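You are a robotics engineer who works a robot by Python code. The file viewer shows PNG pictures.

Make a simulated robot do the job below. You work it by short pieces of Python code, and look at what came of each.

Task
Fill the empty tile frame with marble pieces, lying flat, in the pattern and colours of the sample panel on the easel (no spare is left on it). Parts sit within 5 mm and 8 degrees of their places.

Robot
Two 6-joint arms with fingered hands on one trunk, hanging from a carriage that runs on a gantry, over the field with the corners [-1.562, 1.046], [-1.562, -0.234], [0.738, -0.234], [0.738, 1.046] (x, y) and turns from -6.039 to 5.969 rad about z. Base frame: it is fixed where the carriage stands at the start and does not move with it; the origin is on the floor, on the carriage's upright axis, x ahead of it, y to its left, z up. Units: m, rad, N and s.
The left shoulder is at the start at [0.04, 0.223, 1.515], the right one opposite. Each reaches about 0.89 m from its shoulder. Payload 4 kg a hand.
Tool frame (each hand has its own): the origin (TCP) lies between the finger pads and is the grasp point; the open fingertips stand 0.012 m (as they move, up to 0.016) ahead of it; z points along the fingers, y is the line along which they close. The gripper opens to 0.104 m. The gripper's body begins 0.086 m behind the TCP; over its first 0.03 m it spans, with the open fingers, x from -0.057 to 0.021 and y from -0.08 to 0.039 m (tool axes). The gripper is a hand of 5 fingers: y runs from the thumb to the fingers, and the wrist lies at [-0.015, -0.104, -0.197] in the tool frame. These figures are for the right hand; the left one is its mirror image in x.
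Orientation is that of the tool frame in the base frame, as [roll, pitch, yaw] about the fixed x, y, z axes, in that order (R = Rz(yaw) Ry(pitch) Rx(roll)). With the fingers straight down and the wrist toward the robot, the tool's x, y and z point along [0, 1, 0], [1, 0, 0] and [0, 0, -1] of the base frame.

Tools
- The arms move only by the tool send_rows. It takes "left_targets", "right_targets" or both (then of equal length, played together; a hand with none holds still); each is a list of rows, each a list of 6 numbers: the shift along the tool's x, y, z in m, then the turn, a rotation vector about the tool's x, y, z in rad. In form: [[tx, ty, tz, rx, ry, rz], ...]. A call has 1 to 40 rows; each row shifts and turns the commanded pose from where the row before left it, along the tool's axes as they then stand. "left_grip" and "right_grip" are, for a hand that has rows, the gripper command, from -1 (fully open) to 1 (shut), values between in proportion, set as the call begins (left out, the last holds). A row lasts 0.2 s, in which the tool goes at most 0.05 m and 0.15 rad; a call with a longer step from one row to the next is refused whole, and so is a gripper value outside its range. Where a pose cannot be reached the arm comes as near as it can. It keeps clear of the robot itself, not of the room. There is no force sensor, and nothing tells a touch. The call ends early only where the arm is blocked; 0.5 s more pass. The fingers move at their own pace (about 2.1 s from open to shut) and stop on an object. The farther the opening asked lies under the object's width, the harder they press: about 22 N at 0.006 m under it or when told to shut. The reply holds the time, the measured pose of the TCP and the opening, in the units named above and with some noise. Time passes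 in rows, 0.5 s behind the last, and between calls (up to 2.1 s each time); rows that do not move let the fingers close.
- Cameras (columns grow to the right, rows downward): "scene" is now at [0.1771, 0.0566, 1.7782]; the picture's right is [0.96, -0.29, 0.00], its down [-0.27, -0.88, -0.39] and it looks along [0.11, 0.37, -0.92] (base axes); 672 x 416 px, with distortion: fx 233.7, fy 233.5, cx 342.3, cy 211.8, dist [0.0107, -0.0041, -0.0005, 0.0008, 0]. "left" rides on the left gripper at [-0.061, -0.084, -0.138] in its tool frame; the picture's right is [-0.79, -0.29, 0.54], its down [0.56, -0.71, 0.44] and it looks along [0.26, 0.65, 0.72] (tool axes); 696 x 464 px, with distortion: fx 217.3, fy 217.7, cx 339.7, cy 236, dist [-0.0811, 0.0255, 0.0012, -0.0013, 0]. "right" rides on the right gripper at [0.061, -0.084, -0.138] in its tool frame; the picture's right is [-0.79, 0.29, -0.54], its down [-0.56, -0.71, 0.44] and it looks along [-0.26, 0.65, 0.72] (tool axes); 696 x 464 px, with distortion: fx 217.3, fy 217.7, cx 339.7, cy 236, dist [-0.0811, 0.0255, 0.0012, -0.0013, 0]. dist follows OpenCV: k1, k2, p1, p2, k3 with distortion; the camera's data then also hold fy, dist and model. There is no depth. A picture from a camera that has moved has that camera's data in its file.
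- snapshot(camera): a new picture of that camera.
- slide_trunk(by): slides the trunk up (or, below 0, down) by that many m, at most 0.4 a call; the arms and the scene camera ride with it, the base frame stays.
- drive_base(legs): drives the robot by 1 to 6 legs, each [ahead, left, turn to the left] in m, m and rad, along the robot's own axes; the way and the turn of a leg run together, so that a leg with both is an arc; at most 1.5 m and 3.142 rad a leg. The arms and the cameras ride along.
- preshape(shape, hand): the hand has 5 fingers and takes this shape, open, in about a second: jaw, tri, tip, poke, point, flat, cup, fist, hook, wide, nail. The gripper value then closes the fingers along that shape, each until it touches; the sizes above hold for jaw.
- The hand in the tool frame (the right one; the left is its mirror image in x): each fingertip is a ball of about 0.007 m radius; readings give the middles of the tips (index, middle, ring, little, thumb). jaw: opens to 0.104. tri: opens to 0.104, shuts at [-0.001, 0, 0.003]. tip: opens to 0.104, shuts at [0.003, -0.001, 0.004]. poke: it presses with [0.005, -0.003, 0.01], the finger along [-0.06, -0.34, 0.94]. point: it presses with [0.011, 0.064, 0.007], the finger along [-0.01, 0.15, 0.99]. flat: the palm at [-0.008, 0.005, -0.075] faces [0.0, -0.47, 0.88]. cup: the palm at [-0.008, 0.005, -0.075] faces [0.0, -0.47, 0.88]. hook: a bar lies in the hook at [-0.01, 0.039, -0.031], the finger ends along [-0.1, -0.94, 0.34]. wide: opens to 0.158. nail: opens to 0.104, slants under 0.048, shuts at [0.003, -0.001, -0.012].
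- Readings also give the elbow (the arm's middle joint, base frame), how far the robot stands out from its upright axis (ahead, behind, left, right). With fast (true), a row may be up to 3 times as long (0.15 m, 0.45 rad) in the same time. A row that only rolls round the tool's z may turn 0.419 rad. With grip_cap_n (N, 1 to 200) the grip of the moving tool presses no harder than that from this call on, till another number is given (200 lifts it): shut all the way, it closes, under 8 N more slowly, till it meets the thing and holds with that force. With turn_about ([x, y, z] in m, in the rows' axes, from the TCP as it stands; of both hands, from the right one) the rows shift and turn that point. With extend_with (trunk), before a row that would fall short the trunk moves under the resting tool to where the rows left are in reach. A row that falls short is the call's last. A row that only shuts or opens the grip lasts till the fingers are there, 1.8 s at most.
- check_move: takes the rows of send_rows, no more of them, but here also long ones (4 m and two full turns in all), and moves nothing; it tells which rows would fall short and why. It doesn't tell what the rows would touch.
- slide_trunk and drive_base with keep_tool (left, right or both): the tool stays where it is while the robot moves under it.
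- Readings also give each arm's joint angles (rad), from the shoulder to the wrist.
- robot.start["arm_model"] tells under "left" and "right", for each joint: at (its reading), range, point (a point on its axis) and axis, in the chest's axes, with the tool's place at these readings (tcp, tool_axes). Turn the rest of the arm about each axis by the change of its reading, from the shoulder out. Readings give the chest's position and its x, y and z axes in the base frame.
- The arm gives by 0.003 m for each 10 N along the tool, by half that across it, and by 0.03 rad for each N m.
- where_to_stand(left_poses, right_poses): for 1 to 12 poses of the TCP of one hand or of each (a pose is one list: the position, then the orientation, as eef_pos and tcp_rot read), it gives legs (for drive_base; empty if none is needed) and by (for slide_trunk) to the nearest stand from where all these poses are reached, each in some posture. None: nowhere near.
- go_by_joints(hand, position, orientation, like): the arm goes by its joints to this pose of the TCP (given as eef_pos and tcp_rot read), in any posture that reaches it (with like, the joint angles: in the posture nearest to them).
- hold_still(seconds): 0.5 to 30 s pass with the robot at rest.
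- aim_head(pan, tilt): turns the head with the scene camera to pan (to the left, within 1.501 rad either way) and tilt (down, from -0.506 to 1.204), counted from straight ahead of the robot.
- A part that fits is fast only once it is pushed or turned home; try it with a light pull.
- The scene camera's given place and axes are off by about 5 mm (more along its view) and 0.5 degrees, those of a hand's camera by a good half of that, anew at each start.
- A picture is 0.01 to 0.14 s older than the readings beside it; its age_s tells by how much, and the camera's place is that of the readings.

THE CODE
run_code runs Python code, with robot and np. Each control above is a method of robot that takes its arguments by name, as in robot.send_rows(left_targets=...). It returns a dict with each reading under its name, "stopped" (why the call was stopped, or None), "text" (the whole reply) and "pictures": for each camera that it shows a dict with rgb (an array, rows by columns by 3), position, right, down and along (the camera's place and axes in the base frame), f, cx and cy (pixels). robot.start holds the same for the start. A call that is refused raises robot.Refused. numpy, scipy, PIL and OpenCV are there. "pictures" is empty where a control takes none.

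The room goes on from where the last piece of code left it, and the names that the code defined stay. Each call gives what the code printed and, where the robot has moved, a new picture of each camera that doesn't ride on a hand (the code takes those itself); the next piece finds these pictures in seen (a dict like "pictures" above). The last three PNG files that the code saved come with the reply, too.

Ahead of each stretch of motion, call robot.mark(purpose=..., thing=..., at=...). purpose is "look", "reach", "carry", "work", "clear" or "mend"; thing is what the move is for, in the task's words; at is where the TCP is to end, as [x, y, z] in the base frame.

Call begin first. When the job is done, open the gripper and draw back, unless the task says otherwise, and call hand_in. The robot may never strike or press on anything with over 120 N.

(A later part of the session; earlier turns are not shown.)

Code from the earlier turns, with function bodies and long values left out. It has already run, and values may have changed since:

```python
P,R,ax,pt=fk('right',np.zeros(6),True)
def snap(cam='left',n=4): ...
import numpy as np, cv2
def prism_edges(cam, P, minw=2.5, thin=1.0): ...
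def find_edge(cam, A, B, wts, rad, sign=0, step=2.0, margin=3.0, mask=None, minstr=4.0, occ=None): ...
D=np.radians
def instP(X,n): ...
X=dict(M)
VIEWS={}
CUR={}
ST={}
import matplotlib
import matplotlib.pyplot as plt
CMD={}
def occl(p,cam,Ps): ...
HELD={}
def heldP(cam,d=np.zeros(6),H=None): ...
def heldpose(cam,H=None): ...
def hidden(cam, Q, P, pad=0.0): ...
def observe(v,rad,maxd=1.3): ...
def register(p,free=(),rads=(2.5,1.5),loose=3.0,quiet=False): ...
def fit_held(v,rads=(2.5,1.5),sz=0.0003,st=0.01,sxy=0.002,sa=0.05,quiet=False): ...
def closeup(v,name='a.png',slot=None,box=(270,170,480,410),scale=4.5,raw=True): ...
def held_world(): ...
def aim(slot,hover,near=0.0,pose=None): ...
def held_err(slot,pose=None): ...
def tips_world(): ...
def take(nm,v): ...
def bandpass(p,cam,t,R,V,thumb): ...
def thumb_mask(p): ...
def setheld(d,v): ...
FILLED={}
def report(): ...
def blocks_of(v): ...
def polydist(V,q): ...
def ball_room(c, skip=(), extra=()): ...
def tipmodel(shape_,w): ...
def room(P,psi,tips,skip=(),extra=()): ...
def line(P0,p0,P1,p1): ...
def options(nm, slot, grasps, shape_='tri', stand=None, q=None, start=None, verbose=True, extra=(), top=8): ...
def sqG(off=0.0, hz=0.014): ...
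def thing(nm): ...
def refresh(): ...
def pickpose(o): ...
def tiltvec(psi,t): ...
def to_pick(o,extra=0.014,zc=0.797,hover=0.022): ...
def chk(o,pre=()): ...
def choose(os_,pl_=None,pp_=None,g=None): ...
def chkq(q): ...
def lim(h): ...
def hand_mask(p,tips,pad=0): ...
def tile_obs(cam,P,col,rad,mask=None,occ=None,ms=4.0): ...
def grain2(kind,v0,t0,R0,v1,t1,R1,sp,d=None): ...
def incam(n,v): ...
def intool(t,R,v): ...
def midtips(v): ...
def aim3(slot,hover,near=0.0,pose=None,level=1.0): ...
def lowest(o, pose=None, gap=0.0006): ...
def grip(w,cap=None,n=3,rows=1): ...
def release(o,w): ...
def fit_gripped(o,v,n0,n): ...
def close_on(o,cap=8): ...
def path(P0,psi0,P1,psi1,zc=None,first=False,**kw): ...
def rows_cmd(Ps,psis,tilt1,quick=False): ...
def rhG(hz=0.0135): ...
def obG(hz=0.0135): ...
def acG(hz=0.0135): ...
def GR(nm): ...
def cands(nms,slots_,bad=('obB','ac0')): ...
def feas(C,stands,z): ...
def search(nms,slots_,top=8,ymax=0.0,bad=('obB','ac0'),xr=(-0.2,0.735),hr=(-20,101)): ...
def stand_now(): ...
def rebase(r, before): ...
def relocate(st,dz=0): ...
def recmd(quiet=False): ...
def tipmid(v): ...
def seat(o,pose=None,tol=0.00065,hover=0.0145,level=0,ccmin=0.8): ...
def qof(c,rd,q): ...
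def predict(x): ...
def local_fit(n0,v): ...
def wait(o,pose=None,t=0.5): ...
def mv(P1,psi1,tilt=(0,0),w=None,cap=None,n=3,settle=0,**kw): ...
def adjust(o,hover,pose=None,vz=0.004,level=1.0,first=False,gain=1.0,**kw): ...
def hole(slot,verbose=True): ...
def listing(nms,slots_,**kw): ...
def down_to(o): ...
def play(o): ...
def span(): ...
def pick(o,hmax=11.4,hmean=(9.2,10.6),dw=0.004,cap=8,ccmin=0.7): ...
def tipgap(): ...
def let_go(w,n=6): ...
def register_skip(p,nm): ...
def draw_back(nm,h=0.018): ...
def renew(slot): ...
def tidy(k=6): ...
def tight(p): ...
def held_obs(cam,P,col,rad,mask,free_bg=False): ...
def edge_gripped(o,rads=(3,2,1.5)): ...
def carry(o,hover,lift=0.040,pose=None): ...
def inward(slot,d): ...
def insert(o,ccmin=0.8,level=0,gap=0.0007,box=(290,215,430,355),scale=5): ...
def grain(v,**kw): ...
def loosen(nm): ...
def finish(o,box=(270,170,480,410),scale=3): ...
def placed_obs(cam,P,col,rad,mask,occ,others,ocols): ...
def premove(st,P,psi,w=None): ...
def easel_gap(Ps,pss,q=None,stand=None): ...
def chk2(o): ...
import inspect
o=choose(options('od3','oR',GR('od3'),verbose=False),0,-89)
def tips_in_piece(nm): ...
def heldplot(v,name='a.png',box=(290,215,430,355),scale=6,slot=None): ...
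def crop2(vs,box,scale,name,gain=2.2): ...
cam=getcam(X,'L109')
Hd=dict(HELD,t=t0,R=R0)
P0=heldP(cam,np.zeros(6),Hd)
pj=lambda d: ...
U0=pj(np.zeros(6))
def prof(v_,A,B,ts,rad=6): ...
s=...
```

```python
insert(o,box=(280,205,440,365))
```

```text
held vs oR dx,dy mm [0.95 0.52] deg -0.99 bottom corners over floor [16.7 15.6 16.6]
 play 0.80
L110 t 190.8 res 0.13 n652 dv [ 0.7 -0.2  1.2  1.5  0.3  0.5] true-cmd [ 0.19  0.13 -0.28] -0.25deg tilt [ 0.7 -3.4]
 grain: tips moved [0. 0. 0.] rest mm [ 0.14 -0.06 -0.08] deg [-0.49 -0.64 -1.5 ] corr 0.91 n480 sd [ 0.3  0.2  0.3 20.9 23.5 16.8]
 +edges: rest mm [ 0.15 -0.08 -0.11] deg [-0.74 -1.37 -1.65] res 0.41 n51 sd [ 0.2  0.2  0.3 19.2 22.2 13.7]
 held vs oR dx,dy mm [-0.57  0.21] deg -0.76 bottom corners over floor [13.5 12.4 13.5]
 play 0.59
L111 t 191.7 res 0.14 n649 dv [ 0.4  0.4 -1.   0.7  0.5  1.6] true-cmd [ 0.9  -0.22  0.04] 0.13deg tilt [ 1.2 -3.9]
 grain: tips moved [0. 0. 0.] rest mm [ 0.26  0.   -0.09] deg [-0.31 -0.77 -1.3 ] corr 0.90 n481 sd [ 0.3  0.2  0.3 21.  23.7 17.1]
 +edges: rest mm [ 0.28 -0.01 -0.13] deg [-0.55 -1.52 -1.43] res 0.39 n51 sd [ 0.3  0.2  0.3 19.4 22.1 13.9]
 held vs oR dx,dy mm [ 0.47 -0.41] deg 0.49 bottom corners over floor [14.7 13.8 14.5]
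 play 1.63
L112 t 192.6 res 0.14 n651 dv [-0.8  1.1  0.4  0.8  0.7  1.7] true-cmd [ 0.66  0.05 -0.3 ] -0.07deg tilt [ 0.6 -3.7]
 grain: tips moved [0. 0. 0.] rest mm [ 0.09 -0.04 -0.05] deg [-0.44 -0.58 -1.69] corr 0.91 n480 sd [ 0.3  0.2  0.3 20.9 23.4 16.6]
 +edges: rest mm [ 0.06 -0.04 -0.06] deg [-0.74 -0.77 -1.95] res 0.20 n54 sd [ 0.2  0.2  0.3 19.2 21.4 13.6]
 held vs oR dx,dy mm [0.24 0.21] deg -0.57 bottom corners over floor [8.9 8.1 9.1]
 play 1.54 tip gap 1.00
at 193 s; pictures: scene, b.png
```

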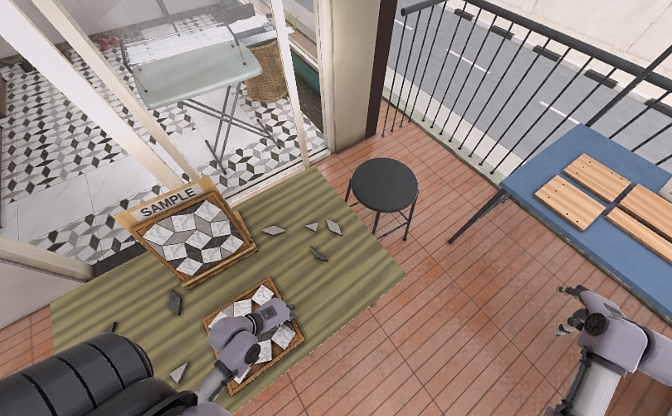

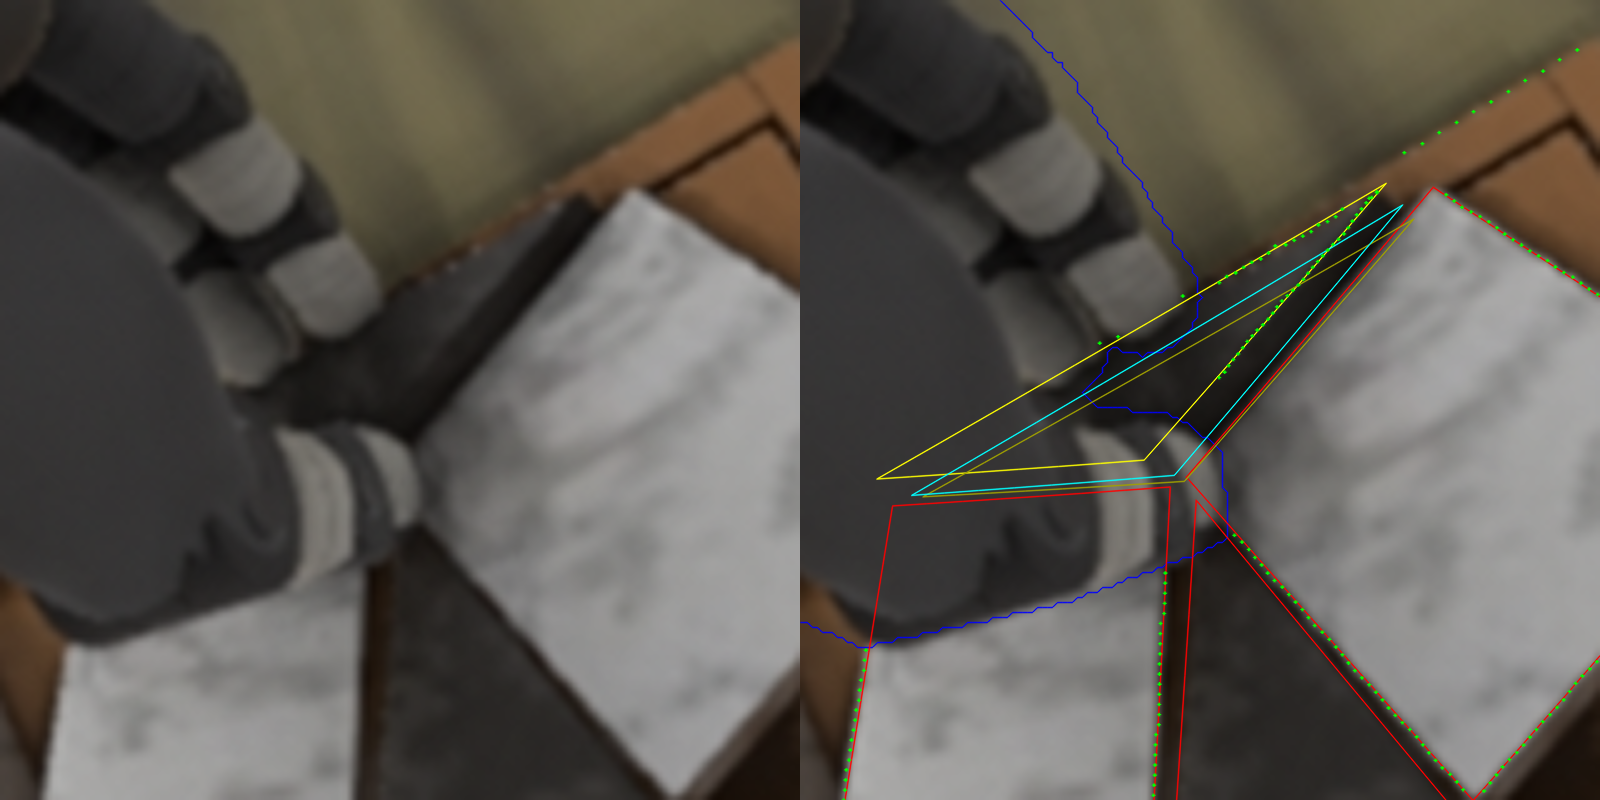

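```python
release(o,0.0245);closeup(ST['v'],'b.png',slot=o['slot'],box=(280,205,440,365),scale=5)
```

```text
L113 t 194.1 res 0.15 n691 dv [-0.5  0.9  0.   1.3  0.7  2.1] true-cmd [ 0.82 -0.16 -0.42] -0.03deg tilt [ 0.5 -3.2]
 moved on release mm [0.29 0.13] deg -2.13 corr 0.73 n492
 free fit: height mm -0.10 (1.82) tilt deg [-1.9  1.1] [2.5 4.7] corr 0.74
at 194 s; pictures: scene, b.png
```

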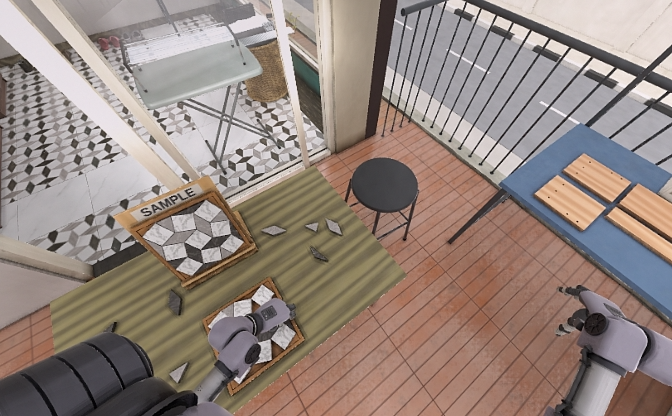

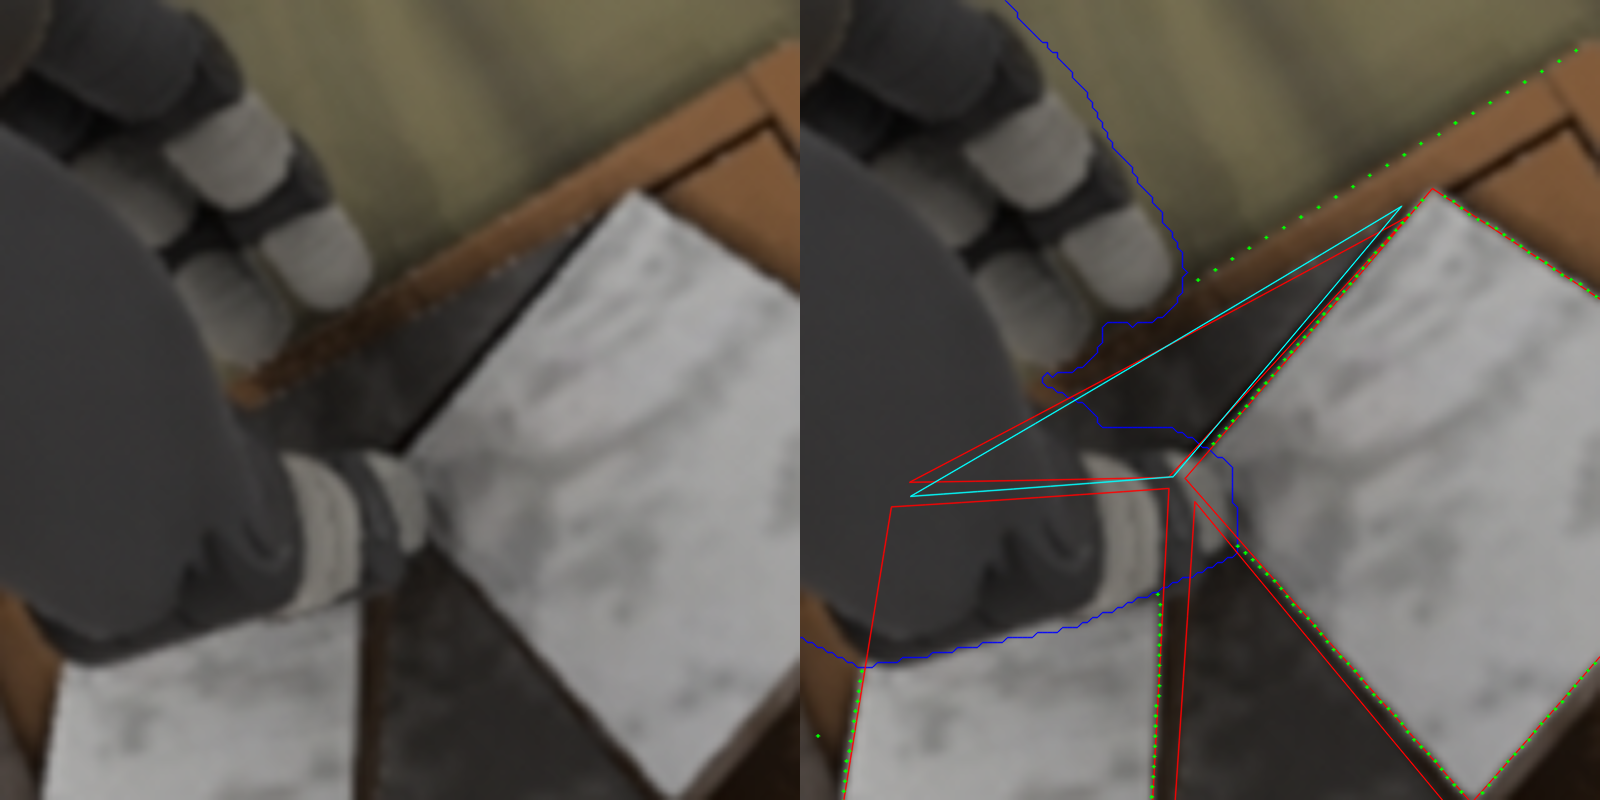

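```python
loosen(o['nm']);finish(o,box=(270,190,450,380),scale=4.4)
```

```text
L114 t 195.2 res 0.14 n731 dv [-0.1  0.1 -1.1  1.   1.2 -0. ] true-cmd [ 0.38 -0.18 -0.5 ] -0.05deg tilt [ 0.1 -3.5]
 since release mm [-0.21 -0.14] deg 0.61 corr 0.84 n462
s11 A dx,dy mm [0.07 0.38] deg 0.23
s02 B dx,dy mm [-0.66  0.72] deg -0.14
s00 C dx,dy mm [ 0.35 -0.41] deg -0.38
s10 D dx,dy mm [-0.64 -0.27] deg -0.53
s21 G dx,dy mm [0.24 0.42] deg -0.10
s01 E dx,dy mm [-0.57  0.9 ] deg -0.44
s12 H dx,dy mm [0.16 0.34] deg 0.18
s20 F dx,dy mm [ 0.14 -0.44] deg -0.26
LR rd3 dx,dy mm [-1.75 -0.62] deg -1.66
aT ag2 dx,dy mm [-0.47 -0.48] deg -0.88
s22 I dx,dy mm [-0.11 -0.32] deg -0.30
oR od3 dx,dy mm [0.74 0.09] deg -1.59
at 195 s; pictures: scene, a.png
```

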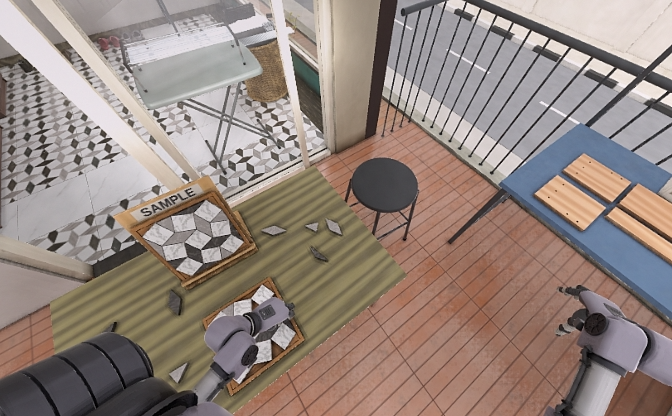

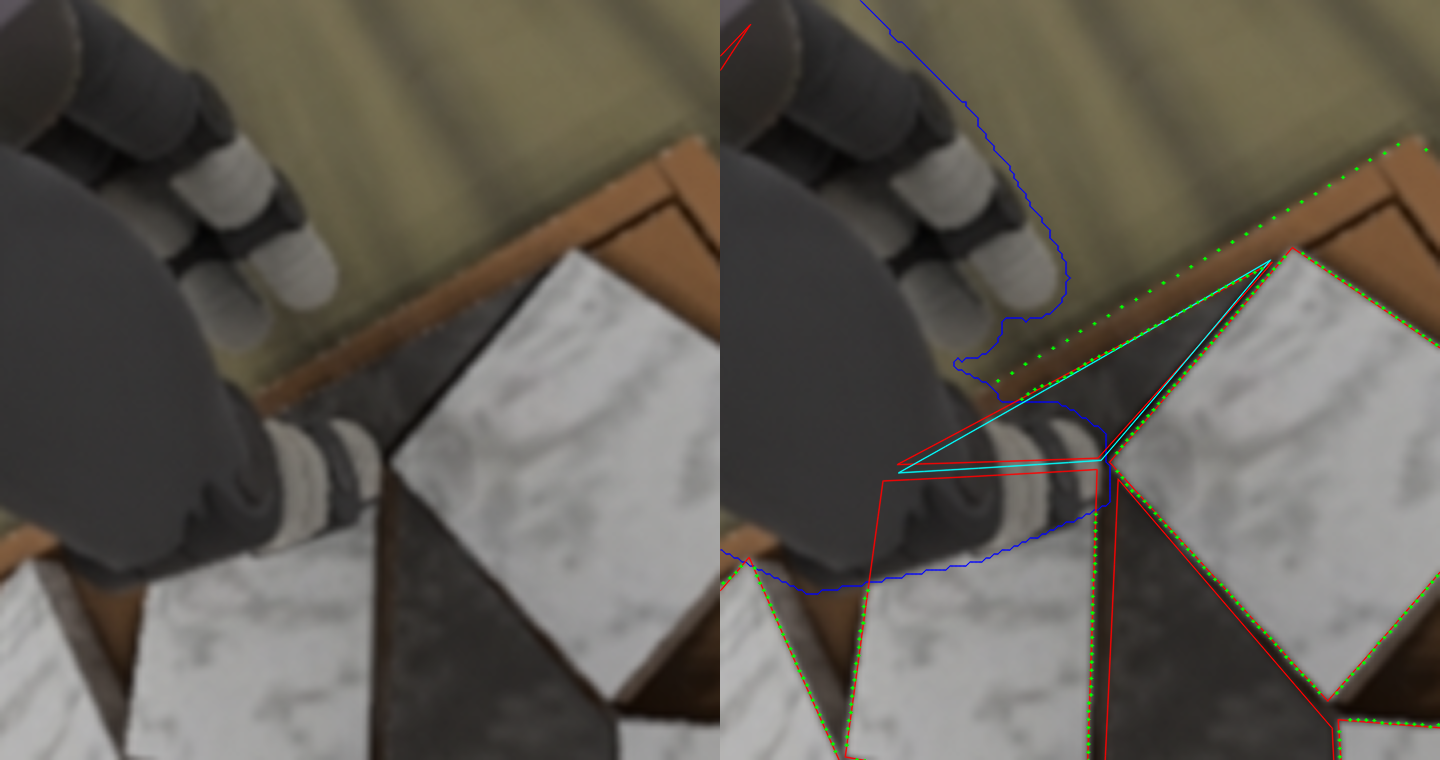

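```python
recmd()
os_=options('rg3','UR',GR('rg3'),top=4)
o=choose(os_,-22,-15)
assert chk2(o)
v,ok=to_pick(o);o['vh']=v;print(ok);tips_in_piece(o['nm'])
closeup(v,'a.png',box=(250,150,500,410),scale=3.3)
```

```text
command frame shifted [ 0.2 -0.1 -0.1 -0.9  0.2 -0.2]
0 rg3 UR rh-67 pick 30 place 23 travel 7.2 margin 0.12 sv 0.077 step 0.22 ['49.0', 'ag3', '0'] ['-7.0', 'I', '9.9']
1 rg3 UR rh-112 pick -15 place -22 travel 7.9 margin 0.13 sv 0.069 step 0.26 ['32.2', 'ag3', '0'] ['-7.0', 'G', '9.9']
easel gap (np.float64(0.124), 13)
7 every row is in reach
L115 t 198.2 res 0.17 n180 dv [ 0.2 -0.2  0.9 -0.5  0.5 -1.9] true-cmd [ 0.1  -2.02  2.66] 0.07deg tilt [3.4 2.6]
 piece vs map mm [ 1.28 -1.39] deg -0.33 points 73 res 0.16
False
tips in piece frame mm (index, middle, thumb) [[-24.6, -26.0, 34.2], [-6.6, -32.9, 34.5], [9.6, 33.2, 34.4]]
at 198 s; pictures: scene, a.png
```

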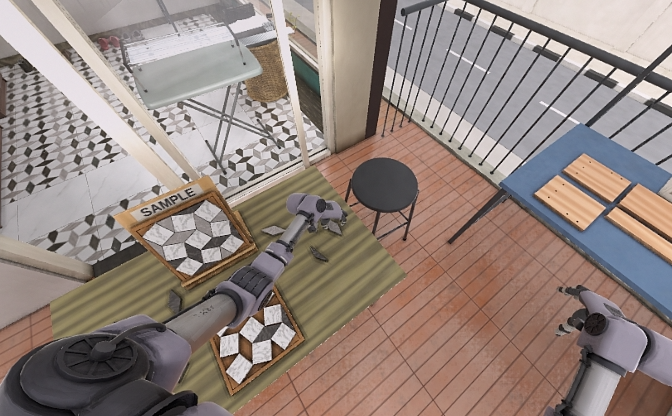

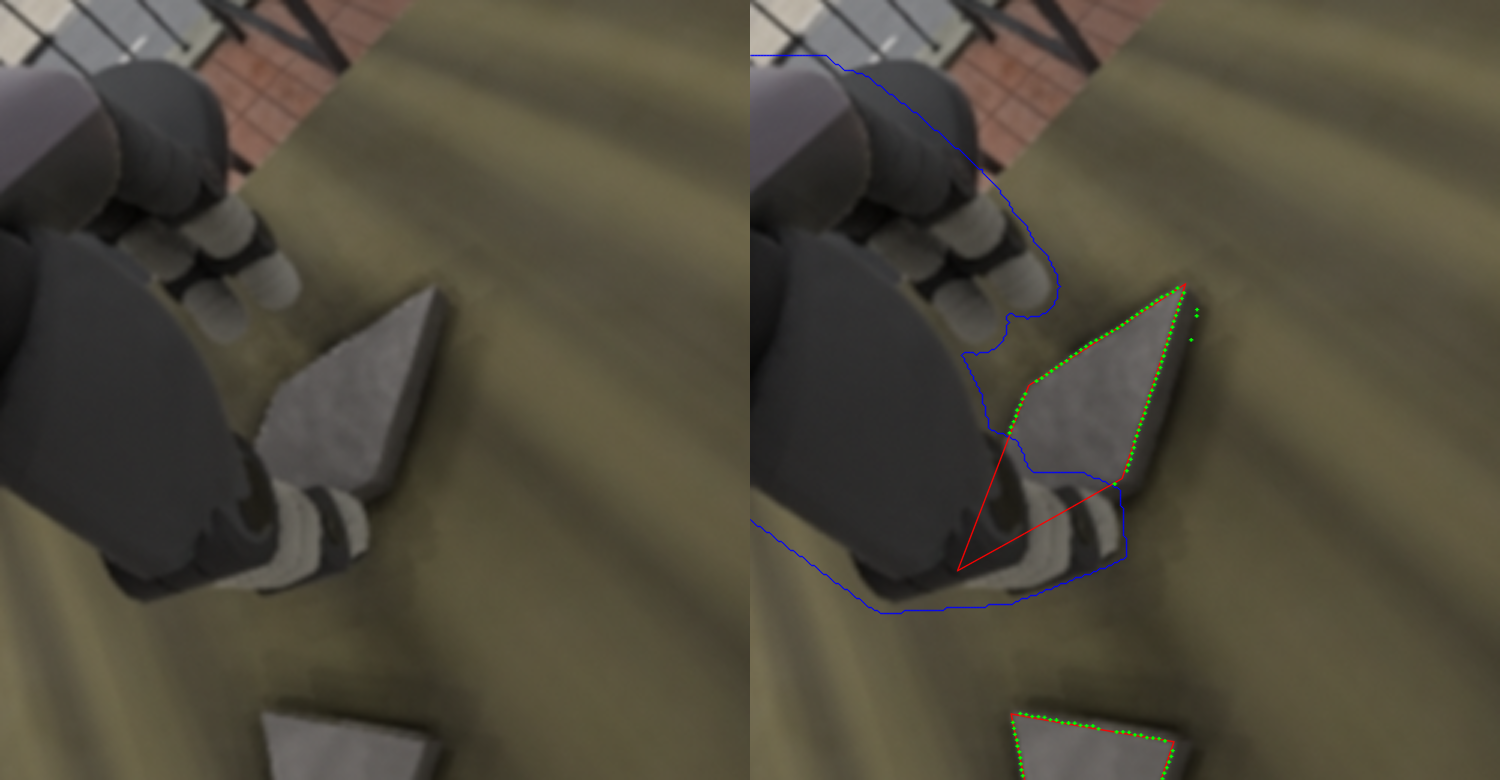

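```python
print(ST['rd']['text'][:1500] if 'text' in ST['rd'] else ST['rd'].keys())
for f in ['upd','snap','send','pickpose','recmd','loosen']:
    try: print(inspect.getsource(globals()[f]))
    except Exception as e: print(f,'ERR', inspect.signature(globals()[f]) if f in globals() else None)
r=robot.snapshot(camera='left');print(r['text'][:1500])
```

```text
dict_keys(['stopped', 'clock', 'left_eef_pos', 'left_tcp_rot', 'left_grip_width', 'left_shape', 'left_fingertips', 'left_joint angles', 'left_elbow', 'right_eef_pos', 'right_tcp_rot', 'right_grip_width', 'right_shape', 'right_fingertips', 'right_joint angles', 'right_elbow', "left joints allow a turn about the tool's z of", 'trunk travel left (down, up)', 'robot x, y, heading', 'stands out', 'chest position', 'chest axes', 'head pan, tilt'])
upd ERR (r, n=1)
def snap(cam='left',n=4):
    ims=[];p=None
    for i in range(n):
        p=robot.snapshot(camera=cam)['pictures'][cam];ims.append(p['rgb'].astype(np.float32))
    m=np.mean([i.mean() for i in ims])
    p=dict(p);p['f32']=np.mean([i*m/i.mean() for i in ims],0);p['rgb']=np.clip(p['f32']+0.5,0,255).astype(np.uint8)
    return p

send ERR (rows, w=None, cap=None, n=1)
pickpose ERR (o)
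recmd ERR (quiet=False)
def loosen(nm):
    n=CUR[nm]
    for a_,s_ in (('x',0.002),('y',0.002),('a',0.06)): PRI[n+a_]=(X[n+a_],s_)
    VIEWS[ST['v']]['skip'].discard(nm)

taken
at 198 s; pictures: none, as the robot has not moved
```

```python
p1=snap('left',4);p0=VIEWS['L115']
print((np.array(p1['position'])-p0['position'])*1000, p0['rows'], p0['age_s'])
print(ST['rd']['left_eef_pos'],CMD['P'],ST['TP'],ST['rd']['left_joint angles'],ST['rd']['chest position'],ST['rd']['stopped'])
a=cv2.cvtColor(p0['rgb'],cv2.COLOR_RGB2GRAY).astype(np.float32)[200:400,340:560];b=cv2.cvtColor(p1['rgb'],cv2.COLOR_RGB2GRAY).astype(np.float32)[200:400,340:560]
print(cv2.phaseCorrelate(cv2.GaussianBlur(a,(0,0),1),cv2.GaussianBlur(b,(0,0),1),cv2.createHanningWindow((220,200),cv2.CV_32F)))
print(pickpose(o),o['Pp'])
```

```text
[0. 0. 0.] 13 0.083
[0.8978, 0.4724, 0.7841] [0.89710183 0.47296262 0.78171062] [0.89720582 0.47094227 0.78436877] [0.391, 0.176, 0.0, 1.087, 0.677, -1.028, -0.922] [0.4873, -0.0181, 1.3673] None
((0.5243072627312273, 0.033757408349543994), 1.1556101616753471)
(array([0.89836911, 0.4715795 , 0.75971062]), np.float64(-0.27476444081643353)) [0.89710183 0.47296262 0.75971062]
at 198 s; pictures: none, as the robot has not moved
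```

```python
pick(o,hmax=11.4,hmean=(9.2,10.6),dw=0.0058,cap=8,ccmin=-1)
edge_gripped(o);closeup(o['vg'],'a.png',box=(280,205,440,365),scale=5)
```

```text
L116 t 199.5 res 0.29 n224 dv [-0.2  0.7  0.8  1.  -1.8  0.9] true-cmd [ 1.78 -0.7   1.35] 0.22deg tilt [4.3 4.3]
 at grasp: error in tool axes mm [1.72 1.23 1.35] tips over base [8.3 8.6 8.4]
L117 t 200.2 res 0.28 n223 dv [-0.2 -0.5 -0.8 -0.  -2.5  2.8] true-cmd [ 1.5  -0.53  0.29] 0.01deg tilt [4.  2.8]
 at grasp: error in tool axes mm [ 0.08 -0.33  1.05] tips over base [8.5 8.8 8.6]
L118 t 202.0 res 0.19 n155 dv [ 0.3 -0.7 -0.2 -1.5 -0.6  1.8] true-cmd [ 1.17 -0.47  0.71] -0.10deg tilt [2.2 2.1]
 w 0.0362 tips [[-0.0081, 0.026, 0.0041], [0.0099, 0.0266, 0.0044], [0.0, -0.0249, 0.0022]] over base [ 9.2  9.  10.2]
 moved by grip (grain) mm [1.14 0.4 ] deg 1.33 corr 0.59 n1644 sd [0.11 0.21 8.88]
 span less nominal -3.1
 moved by grip (edges) mm [1.08 0.45] deg 1.03 res 0.10 n75 sd [0.16 0.18 4.69]
at 202 s; pictures: scene, a.png
```

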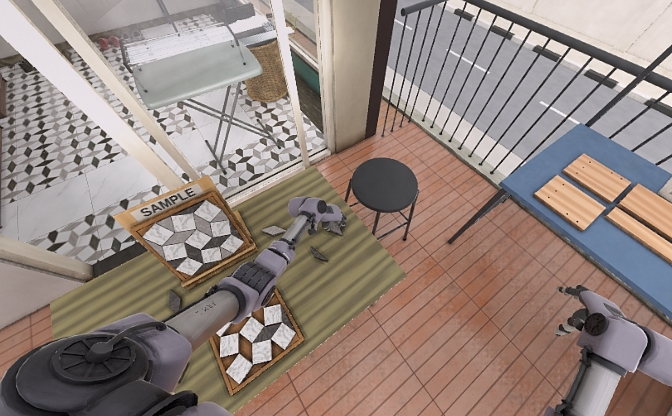

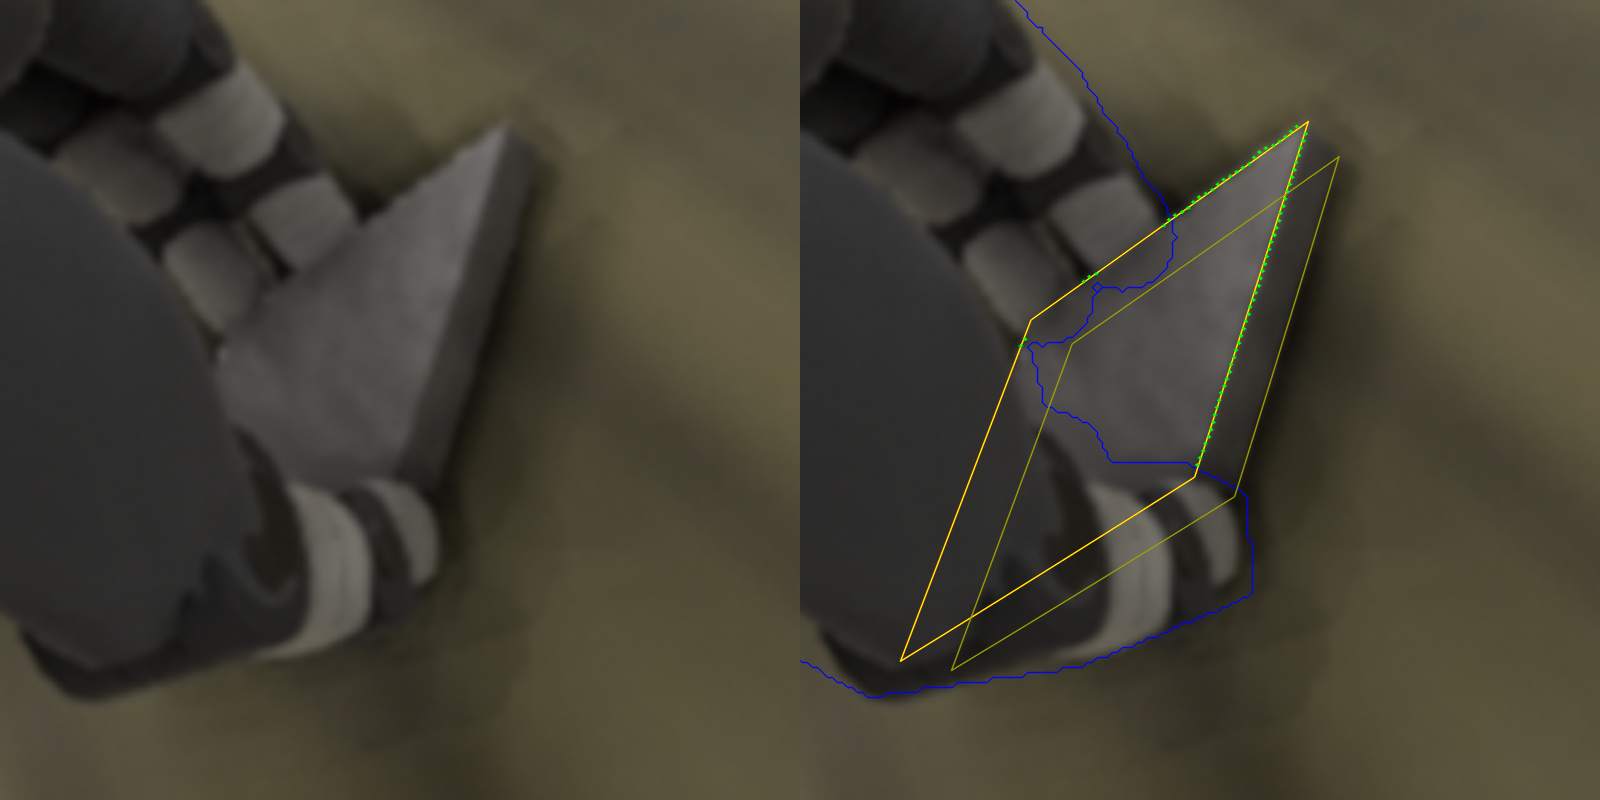

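```python
o['pose']=hole(o['slot'])[0]
v,e,cc=carry(o,0.0155,pose=o['pose']);print(play(o),cc)
closeup(v,'a.png',slot=o['slot'],box=(280,205,440,365),scale=5)
```

```text
UR ['H', 'A', 'G', 'I'] offset mm [-0.01 -0.1 ] deg 0.14 play 1.43 mm
L119 t 205.7 res 0.17 n1085 dv [ 0.6 -0.2 -0.5 -1.2  1.   0.9] true-cmd [1.36 0.22 0.11] 0.08deg tilt [2.7 1.4]
 grain: tips moved [0. 0. 0.] rest mm [ 0.12  0.03 -0.07] deg [ 0.71  0.44 -0.23] corr 0.93 n1597 sd [ 0.1  0.3  0.3 12.3 10.6  6.4]
 +edges: rest mm [ 0.12  0.04 -0.1 ] deg [ 0.8   0.55 -0.22] res 0.28 n57 sd [ 0.1  0.2  0.3 10.4  8.8  6.2]
 held vs UR dx,dy mm [0.03 0.73] deg -0.03 bottom corners over floor [14.4 15.2 15.4 14.6]
0.0011806539350554975 0.9284641873738458
at 206 s; pictures: scene, a.png
```

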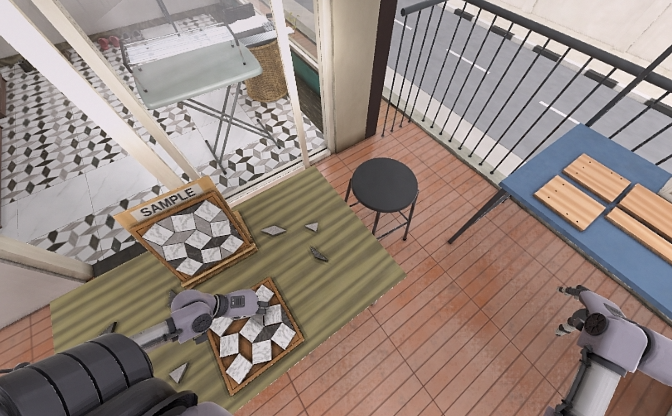

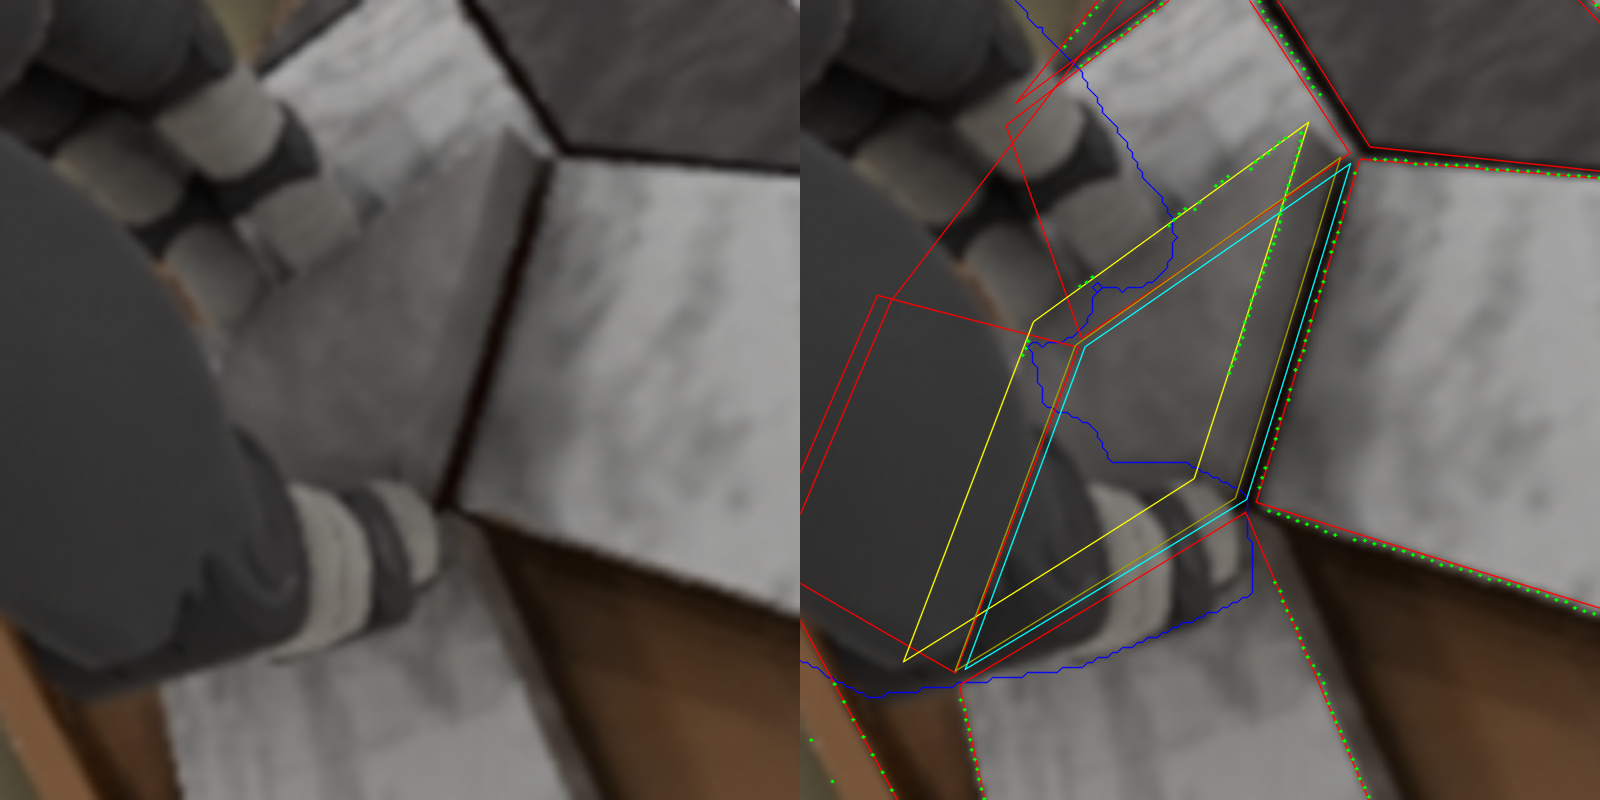

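```python
insert(o,gap=0.0003,box=(280,205,440,365))
```

```text
held vs UR dx,dy mm [0.03 0.73] deg -0.03 bottom corners over floor [14.4 15.2 15.4 14.6]
 play 1.18
L120 t 206.7 res 0.18 n1059 dv [-0.1  0.4  0.7 -0.7 -0.9 -0.1] true-cmd [0.95 0.67 0.74] 0.02deg tilt [0.7 1.4]
 grain: tips moved [ 0.4 -0.2  0.4] rest mm [0.11 0.   0.58] deg [ 0.54  0.11 -1.46] corr 0.93 n1570 sd [ 0.1  0.3  0.4 12.5 10.9  6.3]
 +edges: rest mm [0.11 0.02 0.6 ] deg [ 0.46  0.18 -1.46] res 0.25 n57 sd [ 0.1  0.3  0.3 10.9  9.6  6.1]
 held vs UR dx,dy mm [-0.38  1.01] deg -1.32 bottom corners over floor [10.7 11.1 11.1 10.7]
 play 0.42 tip gap 0.56
at 207 s; pictures: scene, b.png
```

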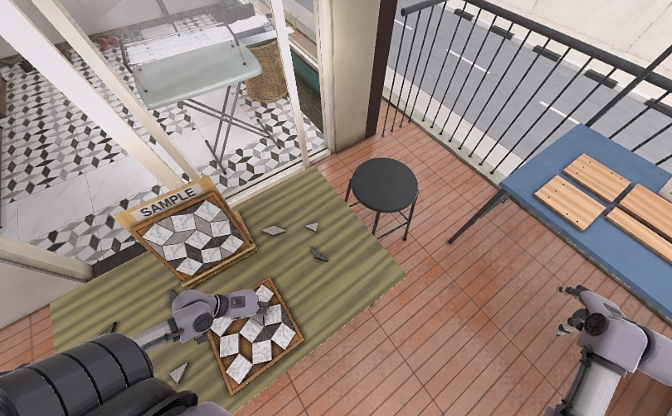

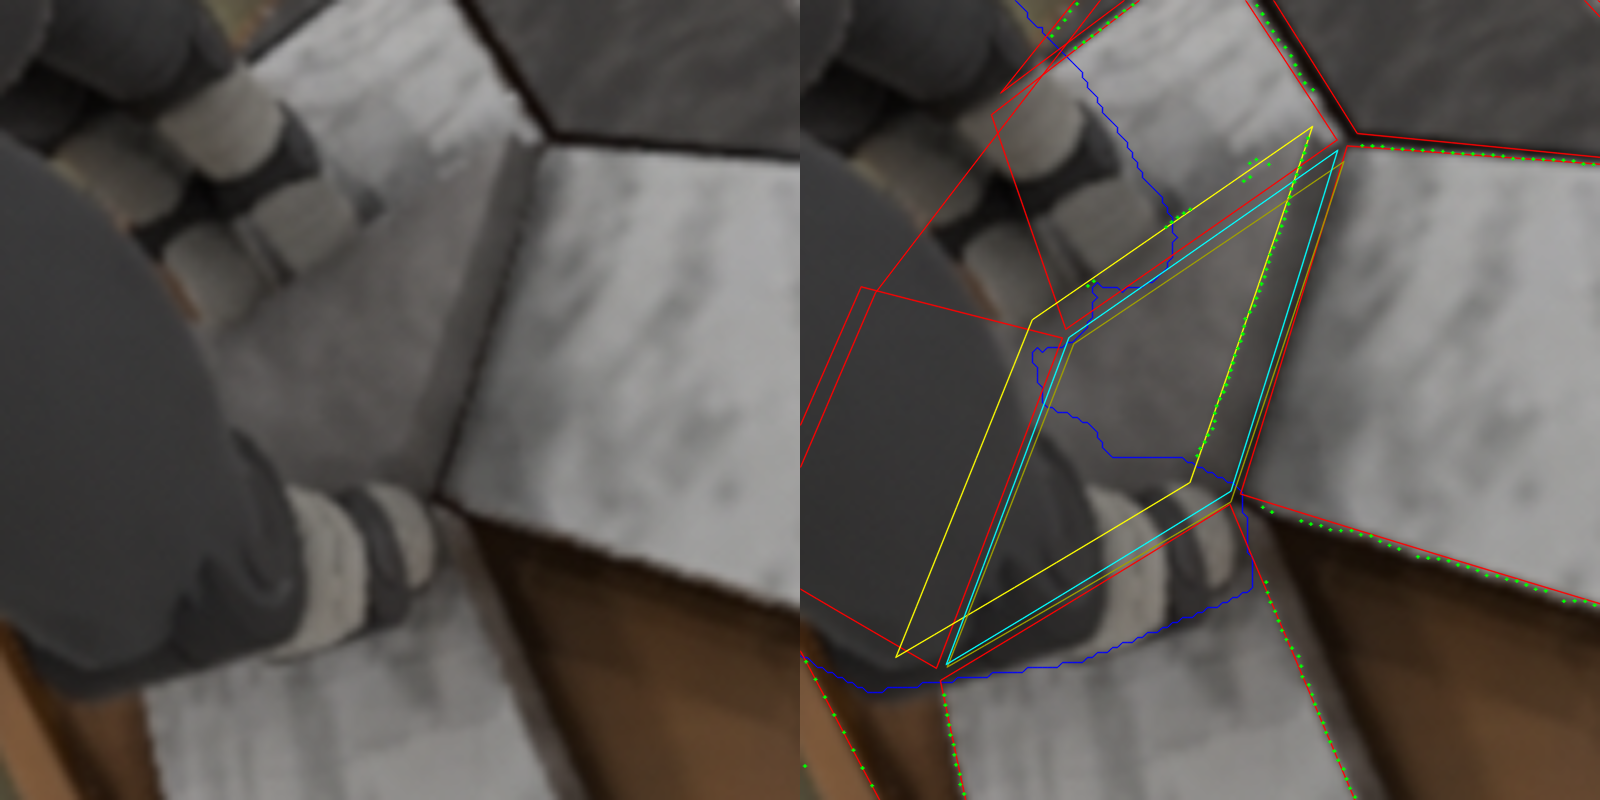

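```python
for v_ in ('L118','L119','L120'): print(v_,np.array(VIEWS[v_]['rd']['left_fingertips'])[[0,1,4]].tolist(),VIEWS[v_]['rd']['left_grip_width'])
print((tips_world()[[0,1,4],2]-X['zf']-X['th']-0.007)*1000)
print(ST['rd']['left_eef_pos'],ST['TP'],CMD['P'])
```

```text
L118 [[-0.0081, 0.026, 0.0041], [0.0099, 0.0266, 0.0044], [0.0, -0.0249, 0.0022]] 0.0362
L119 [[-0.0081, 0.026, 0.0041], [0.0099, 0.0266, 0.0044], [0.0, -0.0249, 0.0022]] 0.0361
L120 [[-0.0081, 0.026, 0.0041], [0.0096, 0.0247, 0.0044], [0.0009, -0.0244, 0.003]] 0.0358
[0.85025084 0.55806262 1.05311937]
[0.4885, 0.3493, 0.7797] [0.48914432 0.34918715 0.77805892] [0.48819055 0.34851633 0.77732238]
at 207 s; pictures: none, as the robot has not moved
```

```python
release(o,0.0445);closeup(ST['v'],'b.png',slot=o['slot'],box=(280,205,440,365),scale=5)
```

```text
L121 t 208.4 res 0.18 n1125 dv [-0.1  0.4  0.7 -0.6 -1.  -0. ] true-cmd [0.78 0.65 0.74] 0.04deg tilt [0.8 1.3]
 moved on release mm [4.55 1.02] deg -2.44 corr 0.52 n1563
 free fit: height mm 5.38 (1.27) tilt deg [13.2 -7.3] [1.2 1.1] corr 0.75
at 208 s; pictures: scene, b.png
```

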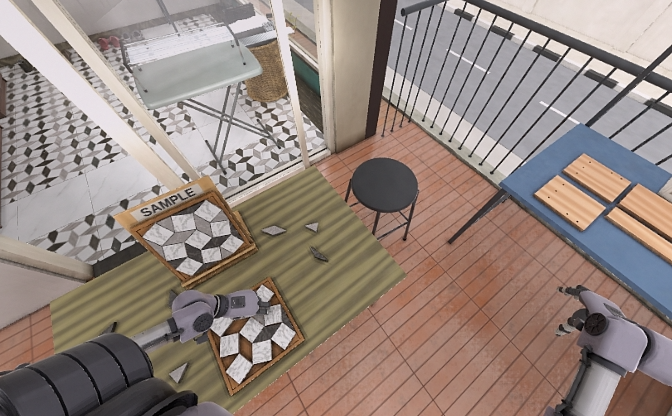

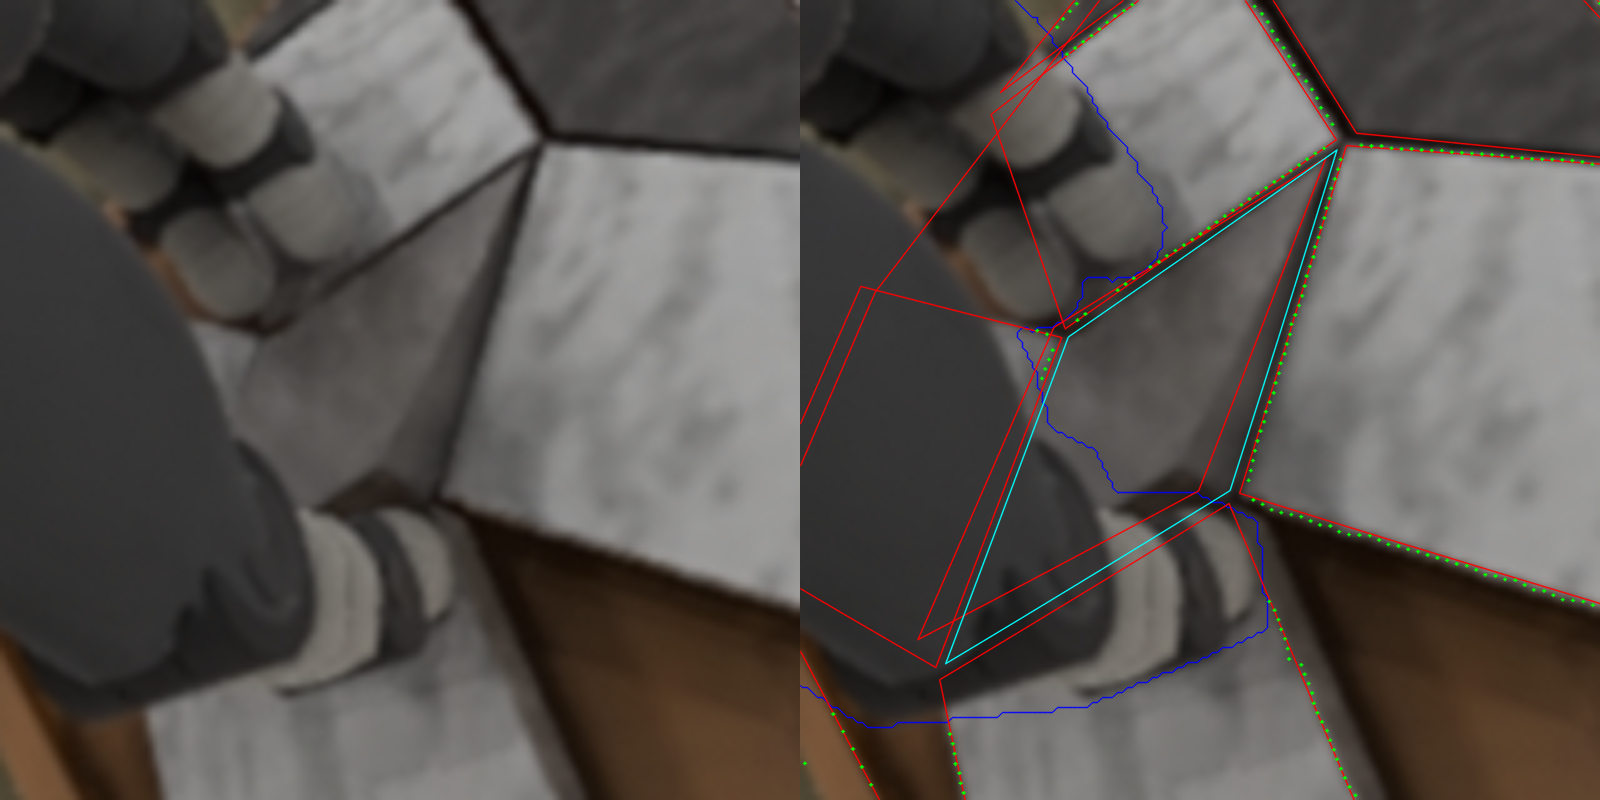

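```python
v=ST['v'];p1=snap('left',8);VIEWS[v]['f32']=p1['f32'];VIEWS[v]['rgb']=p1['rgb']
crop2([v],(320,220,420,330),12,'a.png',gain=1.7)
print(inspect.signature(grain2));print(HELD.keys(), CUR['rg3'],FILLED)
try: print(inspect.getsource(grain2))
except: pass
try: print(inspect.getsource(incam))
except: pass
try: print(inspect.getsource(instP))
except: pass
```

```text
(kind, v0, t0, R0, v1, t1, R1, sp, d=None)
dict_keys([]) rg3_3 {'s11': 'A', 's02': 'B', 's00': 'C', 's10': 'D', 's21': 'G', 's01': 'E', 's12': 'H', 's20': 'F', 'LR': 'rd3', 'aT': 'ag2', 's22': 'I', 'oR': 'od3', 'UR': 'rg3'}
at 208 s; pictures: a.png
```

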